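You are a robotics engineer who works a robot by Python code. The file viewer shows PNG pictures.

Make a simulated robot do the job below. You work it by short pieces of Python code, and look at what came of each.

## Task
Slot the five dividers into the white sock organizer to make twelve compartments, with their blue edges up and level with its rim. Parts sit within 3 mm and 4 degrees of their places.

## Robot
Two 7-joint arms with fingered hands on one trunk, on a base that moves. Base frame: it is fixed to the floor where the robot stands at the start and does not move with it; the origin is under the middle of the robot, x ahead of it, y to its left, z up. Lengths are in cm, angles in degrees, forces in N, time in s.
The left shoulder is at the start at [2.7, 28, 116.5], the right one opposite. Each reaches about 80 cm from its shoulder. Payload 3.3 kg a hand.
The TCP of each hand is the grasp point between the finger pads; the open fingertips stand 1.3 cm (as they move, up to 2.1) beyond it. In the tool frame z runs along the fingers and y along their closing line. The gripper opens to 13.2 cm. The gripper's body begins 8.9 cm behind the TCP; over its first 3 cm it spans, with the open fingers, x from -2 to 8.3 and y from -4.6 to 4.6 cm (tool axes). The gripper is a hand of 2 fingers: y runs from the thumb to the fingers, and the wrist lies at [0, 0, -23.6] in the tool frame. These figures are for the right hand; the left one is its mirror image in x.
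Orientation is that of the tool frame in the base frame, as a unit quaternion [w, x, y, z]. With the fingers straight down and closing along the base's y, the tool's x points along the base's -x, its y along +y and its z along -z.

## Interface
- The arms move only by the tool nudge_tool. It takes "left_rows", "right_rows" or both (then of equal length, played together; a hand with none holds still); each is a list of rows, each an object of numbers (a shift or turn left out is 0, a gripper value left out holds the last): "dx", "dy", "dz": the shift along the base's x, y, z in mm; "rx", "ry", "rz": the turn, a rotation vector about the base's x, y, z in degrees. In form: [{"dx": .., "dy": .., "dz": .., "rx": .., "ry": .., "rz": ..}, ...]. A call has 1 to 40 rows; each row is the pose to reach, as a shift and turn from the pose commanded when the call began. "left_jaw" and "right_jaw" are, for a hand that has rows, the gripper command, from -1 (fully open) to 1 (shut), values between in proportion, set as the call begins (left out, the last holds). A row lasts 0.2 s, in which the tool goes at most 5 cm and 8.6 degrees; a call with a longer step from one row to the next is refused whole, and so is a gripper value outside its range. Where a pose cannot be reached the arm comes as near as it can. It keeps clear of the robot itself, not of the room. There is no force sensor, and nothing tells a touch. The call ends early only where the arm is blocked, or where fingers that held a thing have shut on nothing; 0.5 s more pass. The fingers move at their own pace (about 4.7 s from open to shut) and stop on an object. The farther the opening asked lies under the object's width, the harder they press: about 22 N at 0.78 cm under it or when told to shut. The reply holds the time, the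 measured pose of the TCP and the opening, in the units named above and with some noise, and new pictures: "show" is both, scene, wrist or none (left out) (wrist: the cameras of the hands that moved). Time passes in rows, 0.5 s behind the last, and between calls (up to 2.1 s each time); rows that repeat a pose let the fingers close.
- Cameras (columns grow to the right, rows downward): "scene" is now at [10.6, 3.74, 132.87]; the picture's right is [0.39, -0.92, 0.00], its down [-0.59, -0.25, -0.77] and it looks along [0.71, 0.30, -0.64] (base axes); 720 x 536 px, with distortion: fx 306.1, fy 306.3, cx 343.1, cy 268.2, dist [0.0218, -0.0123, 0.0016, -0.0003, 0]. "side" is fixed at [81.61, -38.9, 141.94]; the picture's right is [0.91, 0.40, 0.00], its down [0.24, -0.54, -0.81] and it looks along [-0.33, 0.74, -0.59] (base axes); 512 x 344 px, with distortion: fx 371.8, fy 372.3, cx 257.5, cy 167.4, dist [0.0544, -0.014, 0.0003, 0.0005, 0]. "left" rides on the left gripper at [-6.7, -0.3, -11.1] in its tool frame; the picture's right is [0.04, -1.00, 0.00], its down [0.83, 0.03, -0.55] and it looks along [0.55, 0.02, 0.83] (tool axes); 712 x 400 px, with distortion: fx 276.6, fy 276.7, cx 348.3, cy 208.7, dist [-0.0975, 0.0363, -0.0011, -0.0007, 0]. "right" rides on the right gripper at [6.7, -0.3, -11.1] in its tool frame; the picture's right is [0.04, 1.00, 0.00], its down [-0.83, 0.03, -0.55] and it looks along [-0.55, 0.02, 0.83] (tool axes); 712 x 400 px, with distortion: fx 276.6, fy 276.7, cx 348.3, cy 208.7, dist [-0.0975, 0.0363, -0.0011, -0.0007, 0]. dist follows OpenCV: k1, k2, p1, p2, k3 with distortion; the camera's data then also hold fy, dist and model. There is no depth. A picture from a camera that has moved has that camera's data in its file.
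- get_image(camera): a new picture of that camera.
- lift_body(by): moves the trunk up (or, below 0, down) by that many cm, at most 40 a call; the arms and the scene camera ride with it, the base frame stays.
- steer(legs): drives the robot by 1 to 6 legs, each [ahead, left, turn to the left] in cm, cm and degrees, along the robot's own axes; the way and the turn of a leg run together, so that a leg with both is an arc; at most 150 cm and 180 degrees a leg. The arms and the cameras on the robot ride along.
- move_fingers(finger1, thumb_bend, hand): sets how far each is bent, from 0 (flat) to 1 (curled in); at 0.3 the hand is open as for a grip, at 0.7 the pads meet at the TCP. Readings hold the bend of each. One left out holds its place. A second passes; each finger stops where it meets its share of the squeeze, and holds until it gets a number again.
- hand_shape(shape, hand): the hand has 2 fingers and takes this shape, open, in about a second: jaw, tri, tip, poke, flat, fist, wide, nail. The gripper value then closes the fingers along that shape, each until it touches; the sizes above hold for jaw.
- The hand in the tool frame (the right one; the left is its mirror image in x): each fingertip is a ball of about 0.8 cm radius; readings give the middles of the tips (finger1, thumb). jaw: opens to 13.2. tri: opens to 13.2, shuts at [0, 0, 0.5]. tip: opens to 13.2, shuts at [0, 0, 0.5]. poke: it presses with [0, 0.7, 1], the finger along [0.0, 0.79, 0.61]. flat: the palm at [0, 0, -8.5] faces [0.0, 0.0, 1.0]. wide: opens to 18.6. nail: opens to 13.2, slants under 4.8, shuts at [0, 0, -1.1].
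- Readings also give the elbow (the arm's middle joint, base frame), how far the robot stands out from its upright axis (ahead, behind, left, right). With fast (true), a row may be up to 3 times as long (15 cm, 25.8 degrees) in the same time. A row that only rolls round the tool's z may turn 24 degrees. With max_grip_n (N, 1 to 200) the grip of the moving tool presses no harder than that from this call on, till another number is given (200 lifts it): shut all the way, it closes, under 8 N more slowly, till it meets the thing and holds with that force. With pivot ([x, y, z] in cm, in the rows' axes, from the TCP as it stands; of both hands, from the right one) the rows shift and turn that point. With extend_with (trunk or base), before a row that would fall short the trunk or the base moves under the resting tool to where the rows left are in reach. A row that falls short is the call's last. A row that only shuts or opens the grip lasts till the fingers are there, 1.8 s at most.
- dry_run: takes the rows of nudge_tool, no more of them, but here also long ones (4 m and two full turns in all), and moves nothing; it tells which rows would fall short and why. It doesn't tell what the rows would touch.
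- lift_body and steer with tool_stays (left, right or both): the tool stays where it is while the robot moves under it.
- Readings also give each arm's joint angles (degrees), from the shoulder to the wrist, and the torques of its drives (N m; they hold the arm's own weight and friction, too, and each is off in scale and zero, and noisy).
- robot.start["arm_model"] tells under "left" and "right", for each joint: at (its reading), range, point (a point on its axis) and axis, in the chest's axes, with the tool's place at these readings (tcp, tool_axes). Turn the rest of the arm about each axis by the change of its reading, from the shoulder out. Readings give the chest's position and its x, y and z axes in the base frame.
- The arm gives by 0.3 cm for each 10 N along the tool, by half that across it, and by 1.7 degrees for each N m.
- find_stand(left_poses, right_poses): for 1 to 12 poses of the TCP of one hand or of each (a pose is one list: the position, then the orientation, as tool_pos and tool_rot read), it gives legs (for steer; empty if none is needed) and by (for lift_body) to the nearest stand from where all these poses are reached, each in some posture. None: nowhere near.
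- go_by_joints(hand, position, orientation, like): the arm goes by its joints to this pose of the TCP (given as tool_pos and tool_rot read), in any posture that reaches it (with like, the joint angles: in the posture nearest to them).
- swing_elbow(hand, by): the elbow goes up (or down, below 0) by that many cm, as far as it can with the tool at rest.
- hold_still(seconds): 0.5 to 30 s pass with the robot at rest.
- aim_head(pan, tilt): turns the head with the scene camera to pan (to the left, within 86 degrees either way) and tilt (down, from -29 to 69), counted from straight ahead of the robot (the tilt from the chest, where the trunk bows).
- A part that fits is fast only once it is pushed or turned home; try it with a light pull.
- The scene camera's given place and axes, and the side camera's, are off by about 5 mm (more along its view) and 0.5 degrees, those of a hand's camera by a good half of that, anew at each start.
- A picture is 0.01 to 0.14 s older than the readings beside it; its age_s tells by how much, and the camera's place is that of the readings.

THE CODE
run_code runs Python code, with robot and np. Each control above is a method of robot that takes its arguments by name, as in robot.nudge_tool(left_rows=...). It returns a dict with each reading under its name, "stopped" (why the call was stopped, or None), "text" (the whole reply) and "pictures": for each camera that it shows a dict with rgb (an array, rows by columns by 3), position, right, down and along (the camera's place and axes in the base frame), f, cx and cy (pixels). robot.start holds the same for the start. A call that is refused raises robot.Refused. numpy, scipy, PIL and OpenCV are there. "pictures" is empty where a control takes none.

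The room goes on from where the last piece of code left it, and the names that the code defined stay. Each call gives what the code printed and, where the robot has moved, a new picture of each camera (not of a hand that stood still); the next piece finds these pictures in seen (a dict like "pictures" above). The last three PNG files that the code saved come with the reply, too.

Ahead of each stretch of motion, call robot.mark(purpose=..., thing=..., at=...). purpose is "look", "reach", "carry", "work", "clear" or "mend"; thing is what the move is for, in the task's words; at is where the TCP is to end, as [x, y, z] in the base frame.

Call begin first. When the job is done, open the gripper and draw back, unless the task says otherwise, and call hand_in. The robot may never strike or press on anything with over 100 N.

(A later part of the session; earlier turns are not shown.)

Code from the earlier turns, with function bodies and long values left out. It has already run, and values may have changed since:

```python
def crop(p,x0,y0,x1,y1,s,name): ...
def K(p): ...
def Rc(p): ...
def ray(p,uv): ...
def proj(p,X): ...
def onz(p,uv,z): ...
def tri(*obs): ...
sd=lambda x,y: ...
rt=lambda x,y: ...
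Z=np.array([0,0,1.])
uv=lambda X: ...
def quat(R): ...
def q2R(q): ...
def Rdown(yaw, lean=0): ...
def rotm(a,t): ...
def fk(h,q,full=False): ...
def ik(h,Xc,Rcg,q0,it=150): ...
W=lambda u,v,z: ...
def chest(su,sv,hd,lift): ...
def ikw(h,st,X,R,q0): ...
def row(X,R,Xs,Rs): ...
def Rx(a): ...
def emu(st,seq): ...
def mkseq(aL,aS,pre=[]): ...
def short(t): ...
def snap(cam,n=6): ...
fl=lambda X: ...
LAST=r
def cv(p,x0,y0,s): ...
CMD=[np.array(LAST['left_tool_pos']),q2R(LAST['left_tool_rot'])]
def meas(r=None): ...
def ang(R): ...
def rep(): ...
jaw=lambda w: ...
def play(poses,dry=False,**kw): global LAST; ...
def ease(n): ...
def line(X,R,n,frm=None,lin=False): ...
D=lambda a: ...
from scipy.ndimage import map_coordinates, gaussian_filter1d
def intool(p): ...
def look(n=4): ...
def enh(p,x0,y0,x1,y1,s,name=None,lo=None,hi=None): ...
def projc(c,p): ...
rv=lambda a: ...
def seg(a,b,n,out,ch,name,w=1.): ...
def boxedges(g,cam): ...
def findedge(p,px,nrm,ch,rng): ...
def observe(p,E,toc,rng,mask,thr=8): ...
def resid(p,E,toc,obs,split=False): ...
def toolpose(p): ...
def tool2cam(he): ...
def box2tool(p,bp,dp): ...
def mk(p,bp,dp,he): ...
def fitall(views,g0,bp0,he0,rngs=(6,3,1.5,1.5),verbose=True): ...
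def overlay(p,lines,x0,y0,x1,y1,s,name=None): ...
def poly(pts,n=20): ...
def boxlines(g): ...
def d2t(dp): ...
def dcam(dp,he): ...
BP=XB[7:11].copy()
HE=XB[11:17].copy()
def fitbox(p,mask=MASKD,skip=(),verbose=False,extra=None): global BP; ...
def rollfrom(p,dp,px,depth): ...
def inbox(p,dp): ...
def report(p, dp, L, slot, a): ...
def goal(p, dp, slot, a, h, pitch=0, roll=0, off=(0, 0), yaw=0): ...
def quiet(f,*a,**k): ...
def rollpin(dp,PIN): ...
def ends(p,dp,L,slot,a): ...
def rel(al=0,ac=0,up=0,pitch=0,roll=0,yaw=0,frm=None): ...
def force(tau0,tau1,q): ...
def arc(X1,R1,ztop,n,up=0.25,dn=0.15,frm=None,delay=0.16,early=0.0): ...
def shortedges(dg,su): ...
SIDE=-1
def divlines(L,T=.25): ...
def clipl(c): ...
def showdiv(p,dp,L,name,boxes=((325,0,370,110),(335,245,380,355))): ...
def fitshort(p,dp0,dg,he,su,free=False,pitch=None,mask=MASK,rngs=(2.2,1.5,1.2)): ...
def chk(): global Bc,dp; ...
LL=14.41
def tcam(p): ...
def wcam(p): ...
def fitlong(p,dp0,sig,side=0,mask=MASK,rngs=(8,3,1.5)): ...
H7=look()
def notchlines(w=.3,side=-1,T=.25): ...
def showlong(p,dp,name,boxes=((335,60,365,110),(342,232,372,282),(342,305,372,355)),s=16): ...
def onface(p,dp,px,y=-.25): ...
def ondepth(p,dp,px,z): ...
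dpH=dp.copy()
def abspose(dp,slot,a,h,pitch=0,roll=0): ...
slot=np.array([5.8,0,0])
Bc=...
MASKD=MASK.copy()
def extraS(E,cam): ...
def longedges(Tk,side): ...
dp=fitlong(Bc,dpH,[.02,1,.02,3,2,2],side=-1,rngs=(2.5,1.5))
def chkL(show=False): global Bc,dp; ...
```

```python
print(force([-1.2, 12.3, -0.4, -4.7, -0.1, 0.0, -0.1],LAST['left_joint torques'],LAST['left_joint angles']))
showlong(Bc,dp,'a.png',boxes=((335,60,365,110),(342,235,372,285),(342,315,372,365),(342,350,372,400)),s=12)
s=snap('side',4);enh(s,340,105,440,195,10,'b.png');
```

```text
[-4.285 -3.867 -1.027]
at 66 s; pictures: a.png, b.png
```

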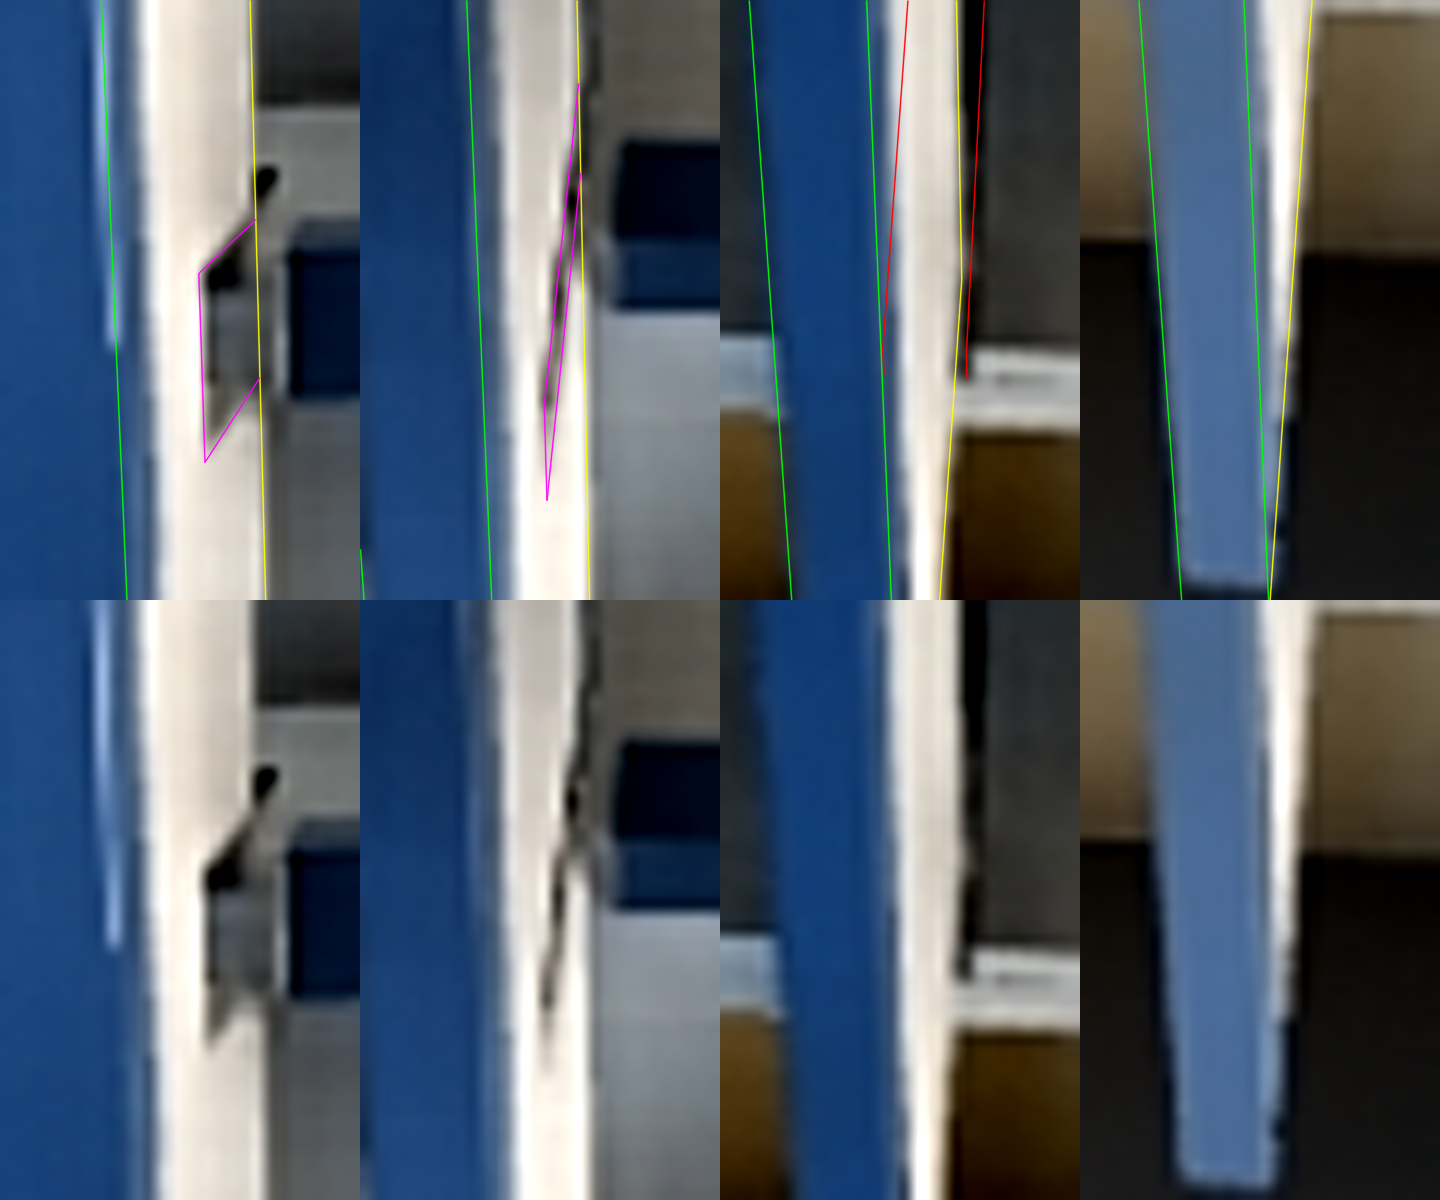

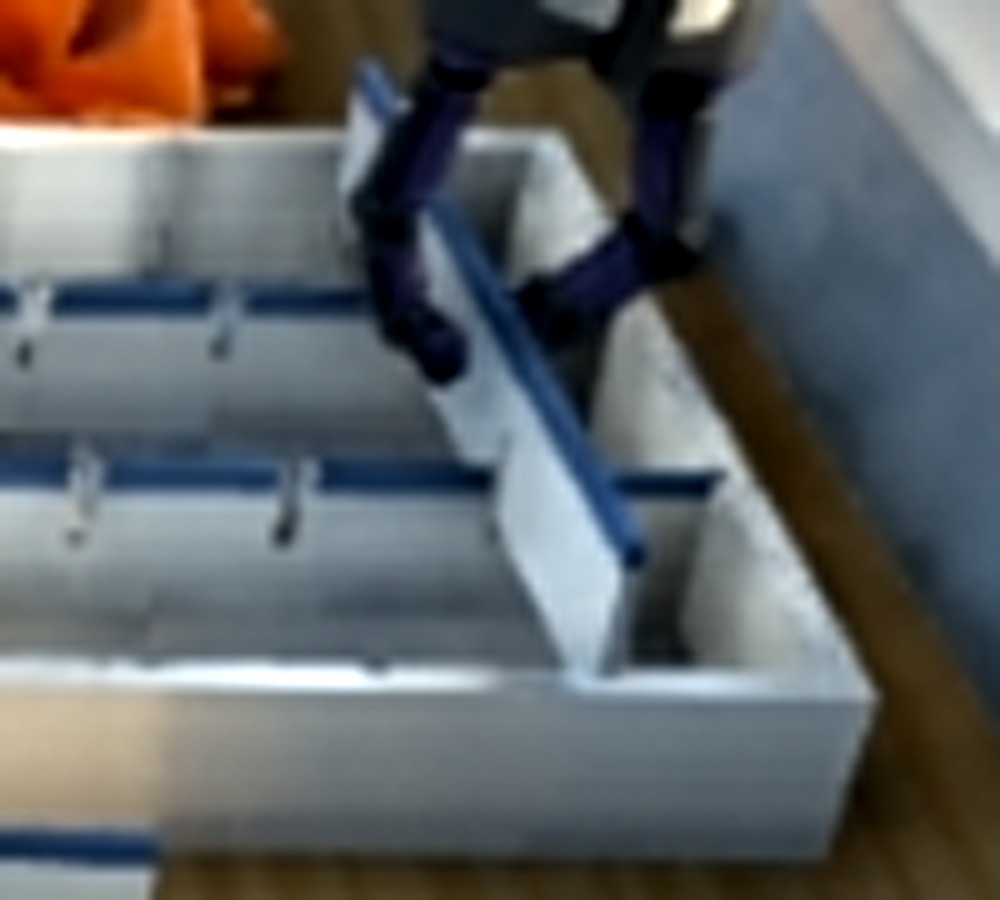

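```python
play([rel(-.1,-.03,.03),rel(-.18,-.05,.03)])
chkL()
print(force([-1.2, 12.3, -0.4, -4.7, -0.1, 0.0, -0.1],LAST['left_joint torques'],LAST['left_joint angles']))
```

```text
t 66.6 stop None uv [96.41  26.046 85.09 ] a -90.89 err [0.045 0.14  0.161] rot err [ 0.383 -0.005 -0.445] w 0.0
  q [30.3, 104.8, -102.4, 44.2, -35.9, 59.2, -38.0] tau [-0.58, 11.82, -0.36, -4.43, -0.14, 0.17, -0.08] tips [[0.01, 0.66, 0.52], [0.02, -0.85, 0.41]] chest [10.34, 23.34, 116.45]
[-0.07   0.248 -2.171  4.858  5.921  0.044  0.524] {'t-1': (77, -0.0, 0.08), 't1': (57, -0.05, 0.25), 'bot0': (20, -0.05, 0.03), 'bot1': (20, 0.06, 0.05), 'bot2': (20, 0.0, 0.07)}
box [90.594 25.867 84.02  -0.604] dp [0.    0.001 0.007 0.034 0.022 0.001] n 145 mad 0.10
   +x bottom along 0.163 across 0.016 height over rim -0.387
   -x bottom along 0.284 across 0.140 height over rim -3.015
   +x top along -0.293 across 0.006 height over rim 4.592
   -x top along -0.172 across 0.130 height over rim 1.964
   rot [-0.13   5.231 -0.241]
[-0.426 -0.716 -0.515]
at 67 s; pictures: scene, side
```

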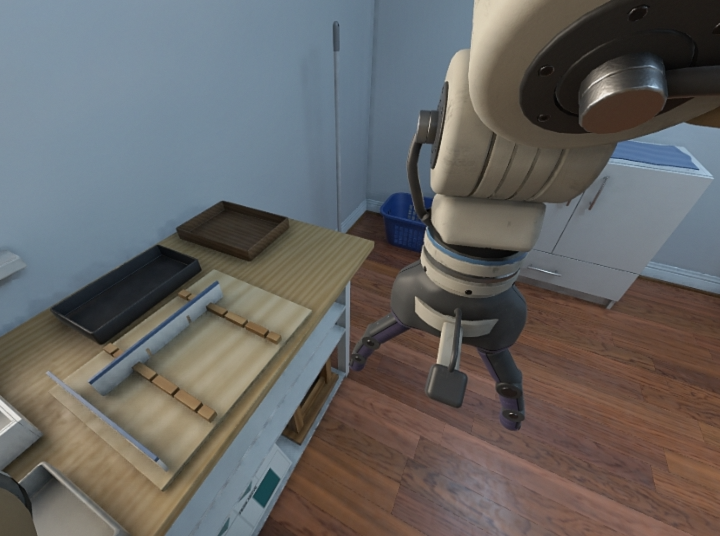

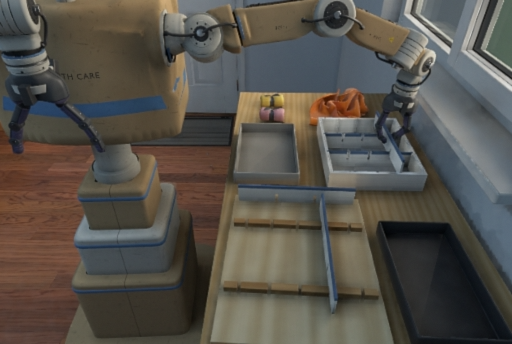

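```python
def endpitch(p,d0):
    xs=np.linspace(9,19,400);px=projc(dcam(d0,HE)(np.c_[xs,0*xs,0*xs]),p);px=px[px[:,1]<399]
    b=map_coordinates(p['f32'][...,2]-p['f32'][...,0],[px[:,1],px[:,0]],order=1)
    g=gaussian_filter1d(b,4,order=1);i=g.argmin();row_=px[i,1] if g[i]<-.5 else 400
    best=None
    for dpit in np.arange(-5,5,.05):
        d=d0.copy();d[4]+=dpit;d[0]-=np.radians(dpit)*2.5
        e=abs(projc(dcam(d,HE)(np.array([[LL,0,0.]])),p)[0,1]-row_)
        if best is None or e<best[0]:best=(e,d)
    return best[1]
def anaL(show=False):
    global dp
    d0=dpH.copy();d0[[1,3,5]]=dp[[1,3,5]];d0=endpitch(Bc,d0)
    dp=fitlong(Bc,d0,[.02,1,.02,1,.3,2],side=SIDE,rngs=(3,2,1.5))
    fitbox(Bc,mask=MASKD,extra=extraS);report(Bc,dp,LL,slot,270)
    print('   F',force(TAU0,LAST['left_joint torques'],LAST['left_joint angles']))
    if show:showlong(Bc,dp,'a.png',boxes=((335,60,365,110),(342,300,372,350),(342,350,372,400)),s=10)
def chkL(show=False):
    global Bc
    Bc=look();anaL(show)
TAU0=[-1.2, 12.3, -0.4, -4.7, -0.1, 0.0, -0.1]
anaL(True)
```

```text
[ 0.03   0.246 -2.171  4.818  3.625  0.08   0.52 ] {'t-1': (80, 0.01, 0.08), 't1': (55, -0.02, 0.28), 'bot0': (20, 0.02, 0.03), 'bot1': (20, 0.06, 0.06), 'bot2': (20, -0.11, 0.07)}
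box [90.594 25.867 84.02  -0.604] dp [0.    0.001 0.007 0.034 0.022 0.001] n 145 mad 0.10
   +x bottom along 0.106 across 0.077 height over rim -0.976
   -x bottom along 0.144 across 0.083 height over rim -2.457
   +x top along -0.151 across 0.063 height over rim 4.018
   -x top along -0.113 across 0.069 height over rim 2.536
   rot [-0.167  2.947 -0.008]
   F [-0.426 -0.716 -0.515]
at 67 s; pictures: a.png
```

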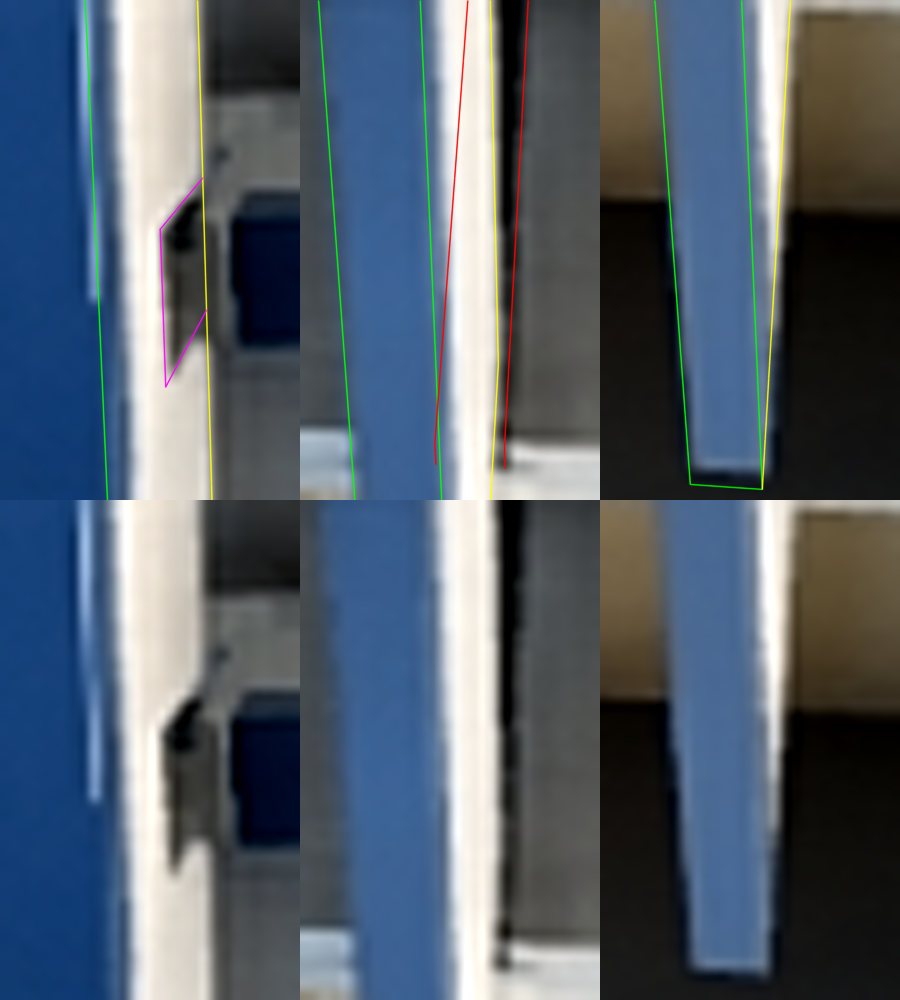

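```python
play([rel(-.1,-.04,0,pitch=-.3)])
chkL(True)
```

```text
t 67.0 stop None uv [96.245 25.909 85.08 ] a -90.89 err [-0.161 -0.082  0.151] rot err [ 0.084 -0.002 -0.418] w 0.0
  q [30.5, 104.7, -102.8, 44.0, -35.8, 59.4, -38.0] tau [-0.9, 12.12, -1.18, -4.86, -0.36, -0.23, -0.11] tips [[0.01, 0.66, 0.52], [0.02, -0.85, 0.41]] chest [10.52, 23.34, 116.39]
[ 0.119  0.24  -2.168  4.685  1.563 -0.105  0.514] {'t-1': (81, 0.0, 0.11), 't1': (47, -0.02, 0.2), 'end': (3, -0.01, 0.06), 'bot0': (20, 0.01, 0.02), 'bot1': (20, 0.05, 0.05), 'bot2': (20, -0.09, 0.07)}
box [90.501 25.776 84.012 -0.628] dp [-0.001  0.     0.004  0.028  0.045  0.004] n 144 mad 0.12
   +x bottom along -0.005 across 0.063 height over rim -1.486
   -x bottom along -0.001 across 0.081 height over rim -1.944
   +x top along -0.084 across 0.036 height over rim 3.514
   -x top along -0.081 across 0.055 height over rim 3.056
   rot [-0.307  0.911 -0.035]
   F [ 0.586  1.138 -1.381]
at 67 s; pictures: scene, side, a.png
```

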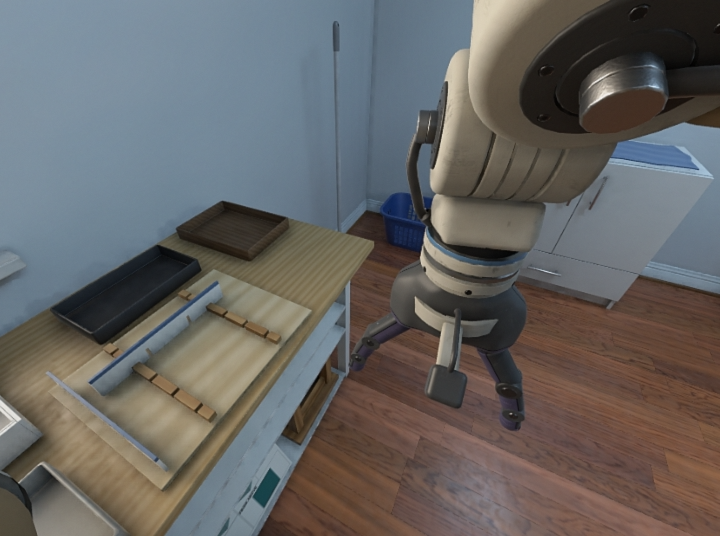

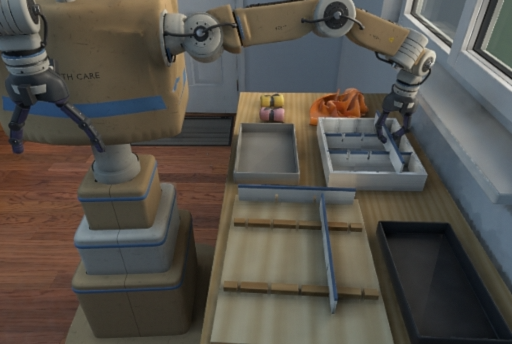

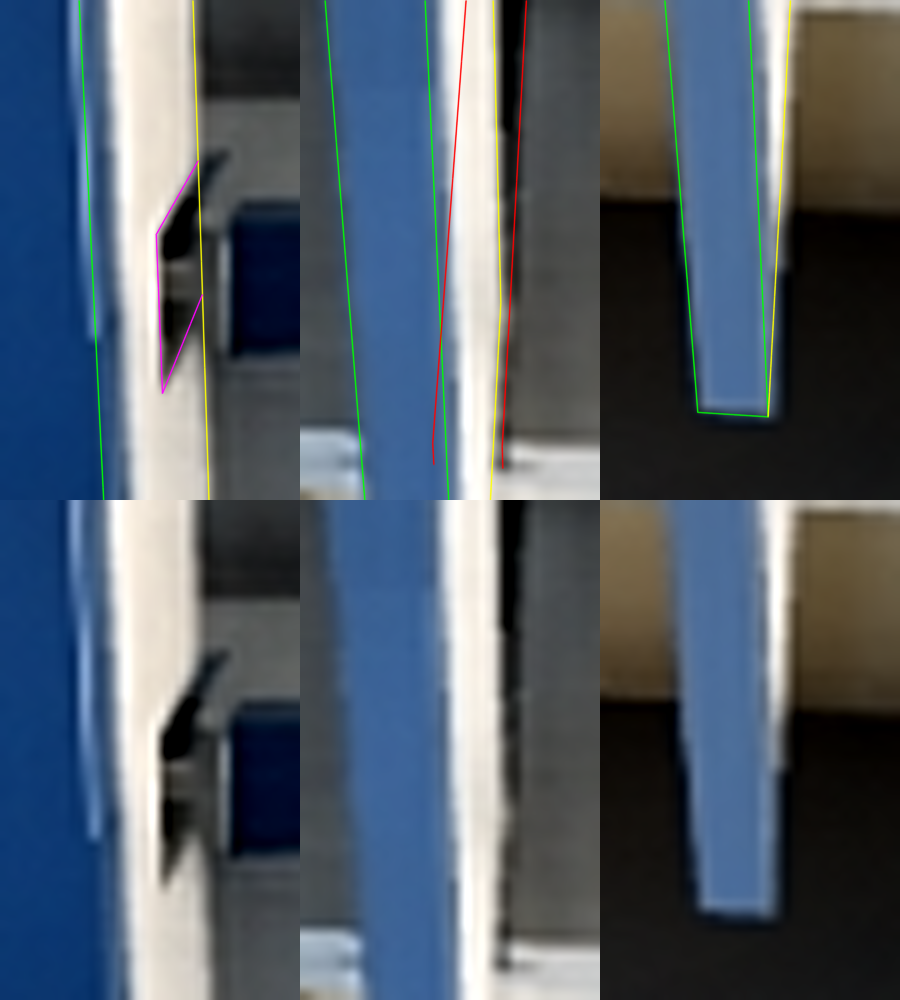

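```python
play([rel(0,-.02,-.3,pitch=-.3),rel(0,-.03,-.6,pitch=-.6),rel(0,-.03,-.95,pitch=-.6),rel(0,-.03,-1.3,pitch=-.6)])
chkL()
```

```text
t 68.1 stop None uv [96.405 25.929 83.72 ] a -90.92 err [-0.031 -0.031  0.091] rot err [ 0.121 -0.124 -0.395] w 0.0
  q [32.5, 103.0, -105.2, 43.3, -34.8, 58.4, -37.1] tau [-1.56, 13.19, -2.04, -4.36, -0.97, -0.87, -0.1] tips [[0.01, 0.66, 0.52], [0.02, -0.85, 0.41]] chest [10.53, 23.29, 116.39]
[ 0.214  0.244 -2.168  4.752 -0.628 -0.262  0.52 ] {'t-1': (81, 0.01, 0.14), 't1': (52, 0.0, 0.17), 'end': (3, -0.0, 0.02), 'bot0': (20, 0.01, 0.02), 'bot1': (20, 0.01, 0.05), 'bot2': (16, -0.11, 0.13)}
box [90.54  25.797 83.933 -0.676] dp [-0.001  0.003 -0.024 -0.032  0.093  0.008] n 137 mad 0.11
   +x bottom along -0.078 across 0.078 height over rim -3.452
   -x bottom along -0.062 across 0.049 height over rim -2.510
   +x top along 0.086 across 0.060 height over rim 1.545
   -x top along 0.101 across 0.032 height over rim 2.488
   rot [-0.203 -1.874  0.053]
   F [-0.562  3.416 -0.445]
at 68 s; pictures: scene, left, side
```

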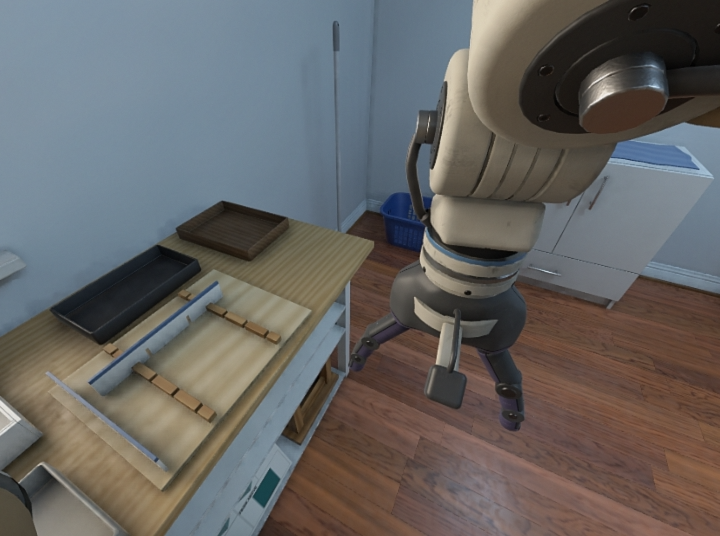

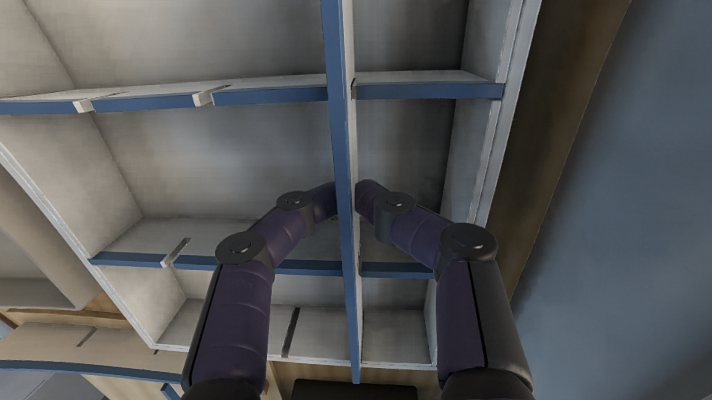

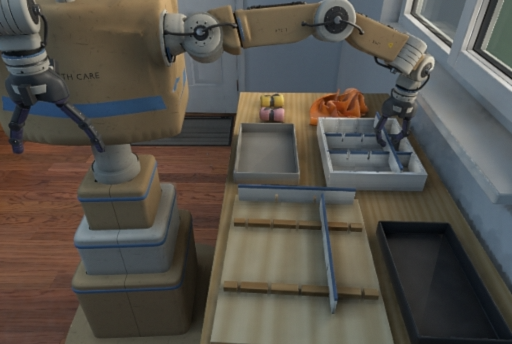

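```python
play([rel(.08,-.01,-.05,pitch=.3),rel(.1,-.01,-.3,pitch=.5),rel(.1,-.01,-.7,pitch=.5)])
chkL()
```

```text
t 69.1 stop None uv [96.397 25.911 83.11 ] a -91.05 err [-0.048  0.026  0.181] rot err [-0.054  0.256 -0.565] w 0.0
  q [36.0, 101.7, -109.6, 41.6, -32.8, 59.4, -36.0] tau [-1.35, 12.17, -1.12, -4.27, -0.59, -0.68, -0.1] tips [[0.01, 0.66, 0.52], [0.02, -0.85, 0.41]] chest [10.52, 23.31, 116.39]
[ 0.24   0.238 -2.172  4.494 -1.174 -0.376  0.522] {'t-1': (81, 0.0, 0.13), 't1': (42, -0.03, 0.22), 'end': (3, 0.02, 0.05), 'bot0': (20, -0.02, 0.05), 'bot1': (20, 0.0, 0.15), 'bot2': (14, -0.09, 0.28)}
box [90.512 25.789 84.024 -0.682] dp [-0.     0.     0.009  0.045  0.048  0.003] n 122 mad 0.07
   +x bottom along -0.072 across 0.069 height over rim -4.162
   -x bottom along -0.058 across 0.060 height over rim -3.251
   +x top along 0.086 across 0.004 height over rim 0.836
   -x top along 0.100 across -0.005 height over rim 1.746
   rot [-0.742 -1.81   0.007]
   F [ 0.301  1.843 -2.208]
at 69 s; pictures: scene, left, side
```

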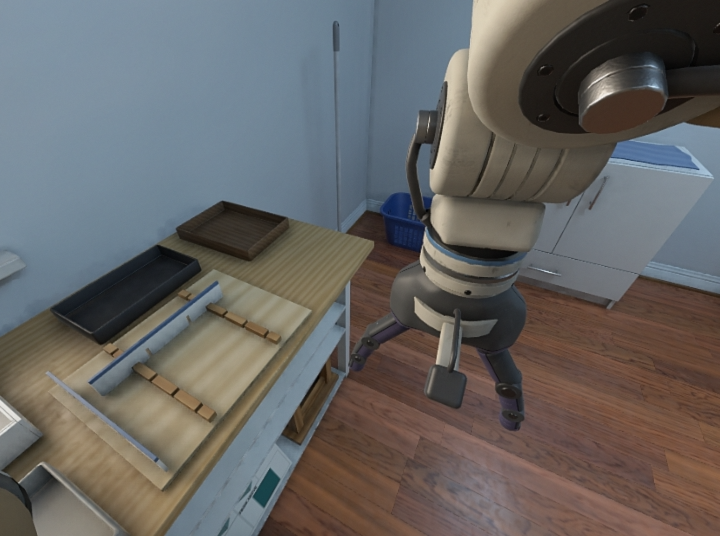

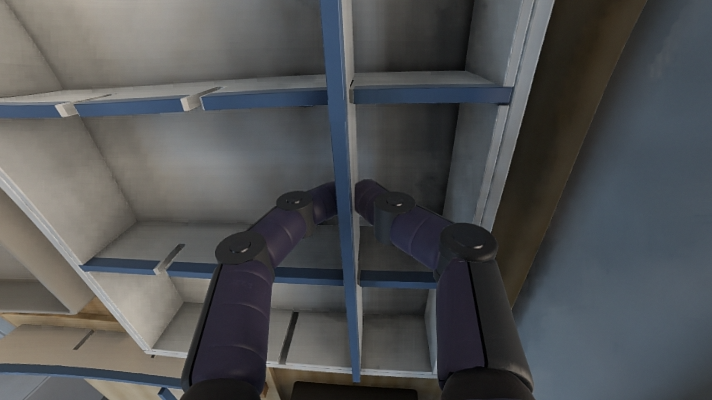

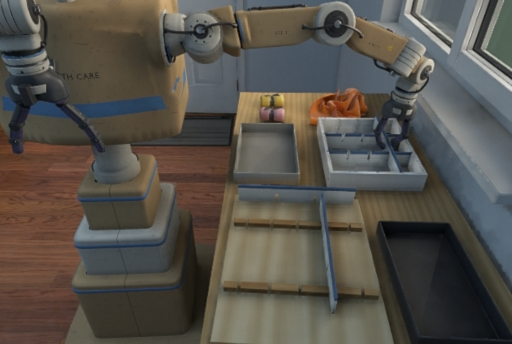

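```python
play([rel(.06,0,-.15,pitch=.1),rel(.08,0,-.5,pitch=.1),rel(.08,0,-.9,pitch=.1),rel(.08,0,-1.25,pitch=.1),rel(.08,0,-1.5,pitch=.1)])
chkL(True)
```

```text
t 70.4 stop None uv [96.269 26.018 81.72 ] a -90.89 err [-0.176  0.208  0.291] rot err [ 0.02   0.094 -0.415] w 0.0
  q [41.6, 99.9, -116.8, 40.2, -29.3, 59.3, -33.3] tau [-0.22, 9.53, -0.54, -4.28, 0.06, -0.37, -0.06] tips [[0.01, 0.66, 0.52], [0.02, -0.85, 0.41]] chest [10.27, 23.39, 116.41]
[ 0.149  0.25  -2.165  4.209  0.841 -0.118  0.54 ] {'t-1': (80, 0.01, 0.2), 't1': (38, 0.03, 0.28), 'end': (3, -0.02, 0.05), 'bot0': (20, 0.02, 0.05), 'bot1': (17, 0.02, 0.03), 'bot2': (6, -0.21, 0.02)}
box [90.448 25.835 83.933 -0.588] dp [-0.     0.002 -0.024 -0.017  0.031  0.003] n 120 mad 0.08
   +x bottom along -0.009 across 0.087 height over rim -5.009
   -x bottom along -0.009 across 0.069 height over rim -5.103
   +x top along -0.025 across 0.004 height over rim -0.009
   -x top along -0.025 across -0.014 height over rim -0.103
   rot [-0.949  0.186  0.038]
   F [ 2.651 -0.181 -7.999]
at 70 s; pictures: scene, left, side, a.png
```

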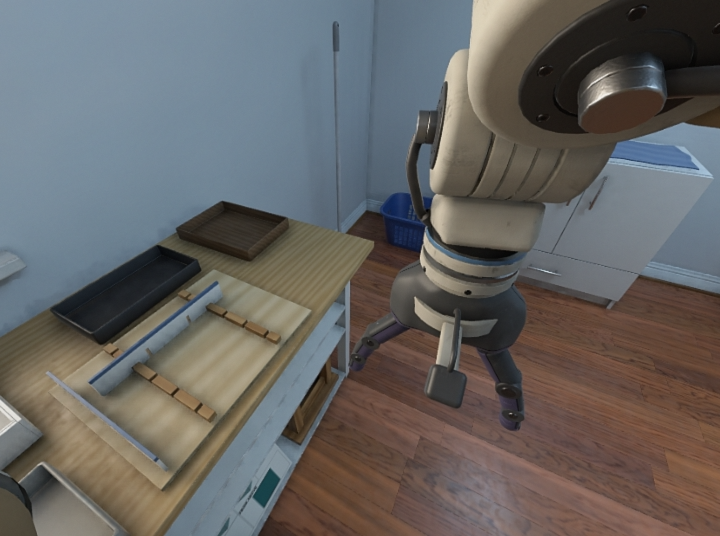

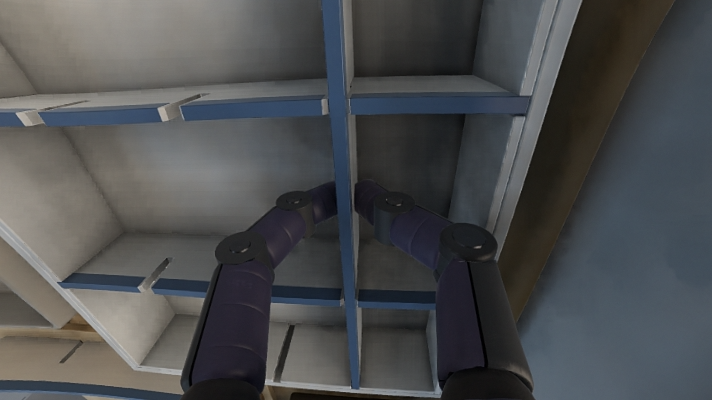

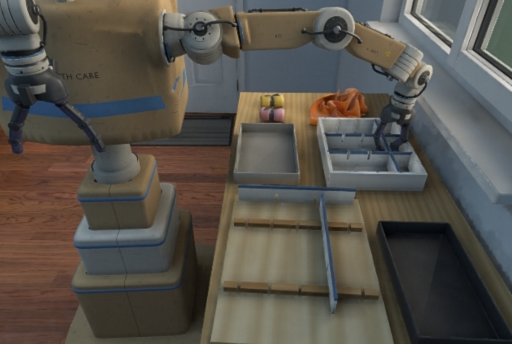

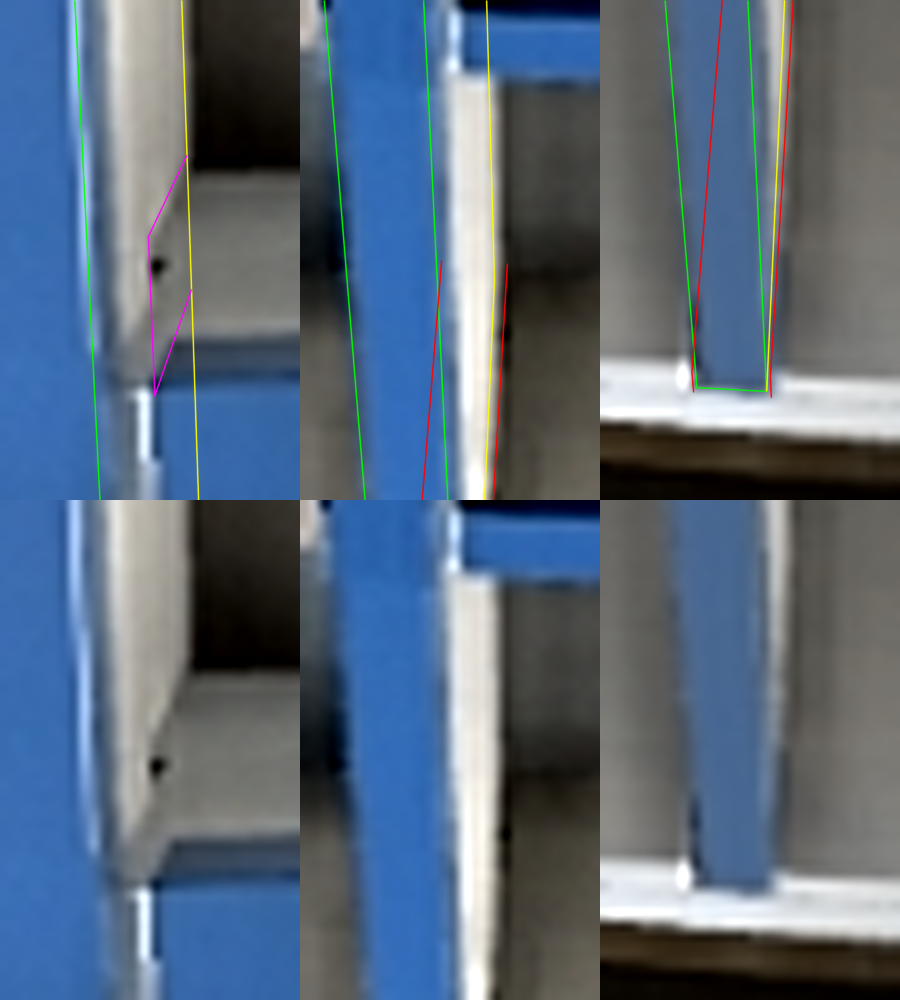

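```python
robot.mark(purpose='clear',thing='first long divider',at=fl(CMD[0]+6*Z))
play([(CMD[0].copy(),CMD[1])],left_jaw=jaw(2.5))
Xg,Rg=rel(-1.3,-6.1,0,frm=H7['cmd']);Rg=rv([0,0,.3])@Rg
ps=arc(Xg,Rg,88.5,24,up=.25,dn=.28,delay=.17,early=.17)
print(np.array([uv(p[0]) for p in ps])[[2,3,4,5,16,17,18,19,20,21,23]],max(np.linalg.norm(a[0]-b[0]) for a,b in zip(ps[1:],ps)))
t_=play(ps,dry=True);print(t_)
```

```text
t 72.3 stop None uv [96.301 25.94  81.49 ] a -90.89 err [-0.143  0.129  0.061] rot err [ 0.02   0.094 -0.415] w 2.63
  q [40.9, 100.3, -115.3, 41.3, -30.2, 58.4, -33.8] tau [-1.15, 10.88, -0.42, -4.18, -0.18, -0.02, -0.12] tips [[0.08, 2.04, 0.47], [-0.01, -2.09, 0.43]] chest [10.36, 23.49, 116.37]
[[ 96.444  25.81   84.965]
 [ 96.444  25.81   86.667]
 [ 96.23   25.44   87.976]
 [ 95.551  24.269  88.5  ]
 [ 76.367  -8.823  88.5  ]
 [ 75.289 -10.683  88.282]
 [ 74.61  -11.854  87.39 ]
 [ 74.396 -12.224  86.056]
 [ 74.396 -12.224  84.55 ]
 [ 74.396 -12.224  83.141]
 [ 74.396 -12.224  81.69 ]] 4.141018945553243
every row is in reach
left fingertips at the last pose, as now bent (base frame): [[71.4, 16.4, 81.3], [75.3, 17.8, 81.4]]
at 72 s; pictures: scene, left, side
```

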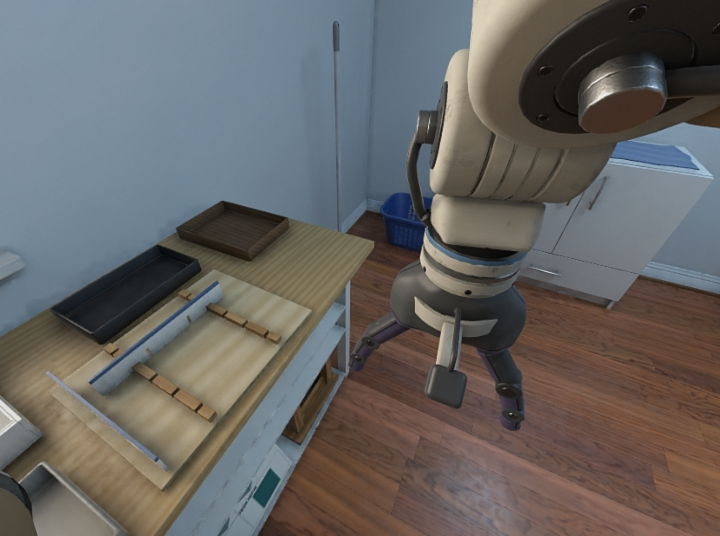

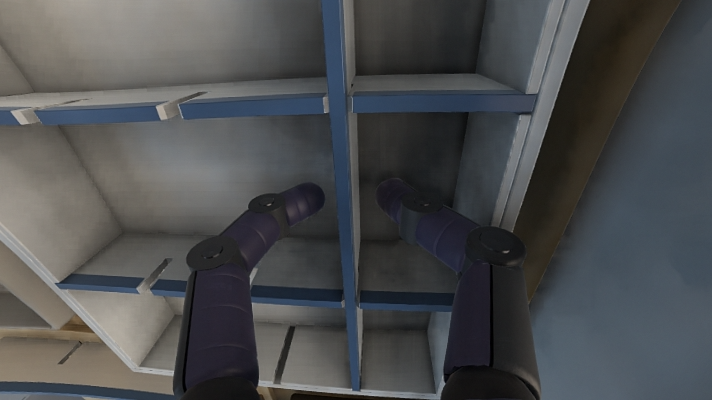

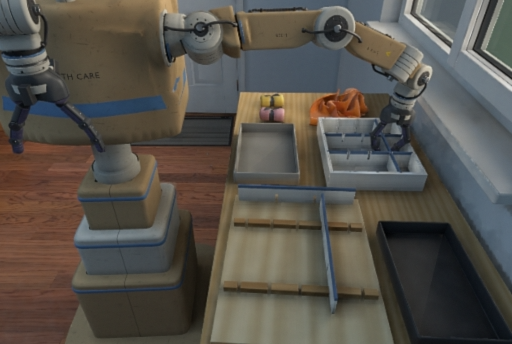

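```python
robot.mark(purpose='reach',thing='second long divider',at=fl(Xg))
play(ps)
H9=look()
X,R=toolpose(H9);dp=fitlong(H9,[0.25,-.05,X[2]-83.96,0,-np.degrees(np.arcsin(R[2,0])),0],[1,1,.02,.01,.02,2]);dpre=dp.copy()
if abs(dp[1]+.06)<.2 and abs(dp[0]-.2)<.4:
    play([(CMD[0].copy(),CMD[1])],left_jaw=1)
    H10=look()
    crop(np.hstack([H9['rgb'][:,300:420],H10['rgb'][:,300:420]]),0,0,240,400,3,'a.png')
```

```text
t 78.3 stop None uv [ 74.253 -12.044  81.72 ] a -91.88 err [-0.143  0.179  0.03 ] rot err [ 0.124 -0.192 -0.027] w 2.64
  q [-49.1, 120.7, 14.4, 91.9, -48.8, 17.2, 20.9] tau [8.16, 5.77, 3.24, -1.91, 0.0, 0.08, -0.15] tips [[0.08, 2.04, 0.47], [-0.01, -2.09, 0.43]] chest [10.38, 23.21, 116.52]
[ 0.197 -0.083 -2.233  0.     0.072  0.168  0.499] {'t-1': (80, 0.0, 0.24), 't1': (70, 0.01, 0.18), 'end': (3, -0.0, 0.01)}
t 79.9 stop None uv [ 74.459 -12.097  81.69 ] a -91.88 err [0.063 0.127 0.   ] rot err [ 0.124 -0.192 -0.027] w 0.32
  q [-49.2, 120.7, 14.4, 91.7, -48.7, 17.3, 20.8] tau [9.01, 5.32, 3.08, -1.52, -0.13, -0.1, -0.07] tips [[0.04, 0.76, 0.39], [0.07, -0.68, 0.39]] chest [10.39, 23.2, 116.52]
at 80 s; pictures: scene, left, side, a.png
```

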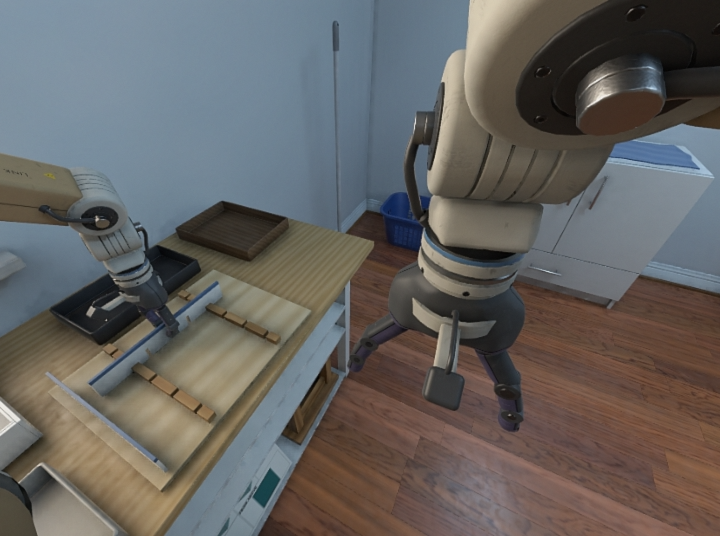

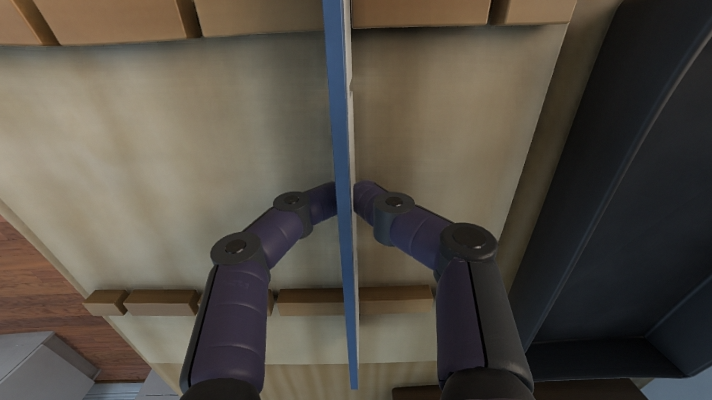

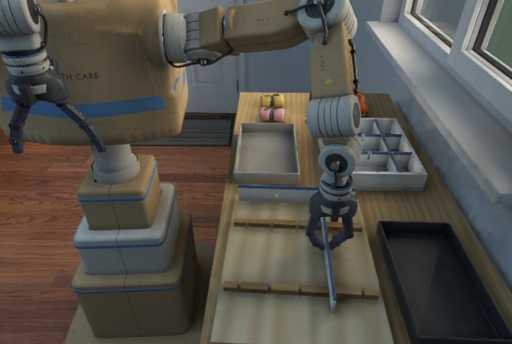

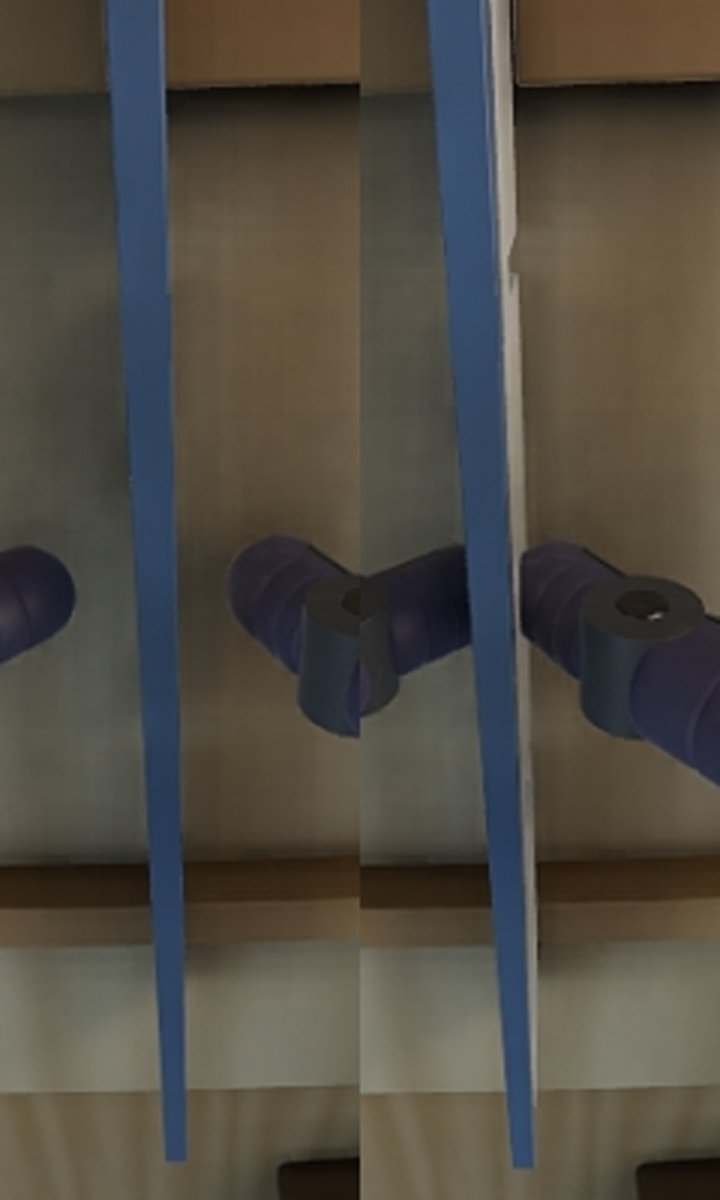

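```python
NOTCH=True;BOT=[(-7.5,-5.4),(-4.2,-.5),(5.5,13.5)]
dp=fitlong(H10,[.22,.24,dpre[2]-.07,3.5,dpre[4]-.1,.17],[1,1,.07,3,.15,2],side=-1,rngs=(3,2,1.5));dpH=dp.copy()
showlong(H10,dp,'b.png',s=10)
NOTCH=False;BOT=[(-7.5,-5.8),(-3.8,-.5),(6,13.5)]
BP[:]=[90.52,25.82,84.0,-0.63];ERR=W(-.08,.15,.17)
slot=np.array([0.,0,0])
Xe,Re=abspose(dp,slot,270,1.1,pitch=-.4);Re=rv([0,0,-.1])@Re
robot.mark(purpose='carry',thing='second long divider',at=fl(Xe-6.1*Z))
ps=arc(Xe,Re,89.5,21,up=.3,dn=.25,delay=.27,early=.05)
t_=play(ps,dry=True);print(t_,max(np.linalg.norm(a[0]-b[0]) for a,b in zip(ps[1:],ps)))
if 'every row' in t_ and abs(dp[0]-.2)<.3:
    play(ps);TAU0=LAST['left_joint torques'];chkL(True)
```

```text
[ 0.197  0.239 -2.39   2.917 -0.017  0.195  0.5  ] {'t-1': (81, -0.01, 0.11), 't1': (73, -0.03, 0.21), 'end': (3, 0.04, 0.02), 'bot0': (20, -0.0, 0.08), 'bot1': (20, -0.02, 0.04), 'bot2': (20, 0.01, 0.09), 'n-1': (4, -0.1, 0.02), 'n1': (4, -0.27, 0.21)}
every row is in reach
left fingertips at the last pose, as now bent (base frame): [[73.1, 58.2, 87.3], [74.5, 58.8, 87.2]] 4.335809312006387
t 84.4 stop None uv [90.72  25.914 87.72 ] a -90.39 err [0.002 0.067 0.187] rot err [-0.028 -0.181 -0.06 ] w 0.32
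  q [36.1, 123.9, -96.2, 77.4, -39.9, 39.7, -34.5] tau [-2.24, 10.36, 1.92, -3.12, -0.16, -0.13, -0.06] tips [[0.04, 0.76, 0.39], [0.07, -0.68, 0.39]] chest [10.4, 23.37, 116.54]
[ 0.195  0.226 -2.39   2.512  0.036  0.228  0.506] {'t-1': (81, -0.01, 0.12), 't1': (63, -0.03, 0.23), 'end': (3, -0.0, 0.01), 'bot0': (20, 0.04, 0.07), 'bot1': (20, -0.04, 0.06), 'bot2': (20, -0.02, 0.09)}
box [90.534 25.822 84.066 -0.577] dp [ 0.    -0.001  0.024 -0.042 -0.017 -0.   ] n 147 mad 0.07
   +x bottom along 0.115 across -0.077 height over rim 0.978
   -x bottom along 0.116 across -0.089 height over rim 1.131
   +x top along 0.142 across -0.099 height over rim 5.978
   -x top along 0.142 across -0.112 height over rim 6.131
   rot [-0.258 -0.304  0.024]
   F [0. 0. 0.]
at 84 s; pictures: scene, left, side, b.png, a.png
```

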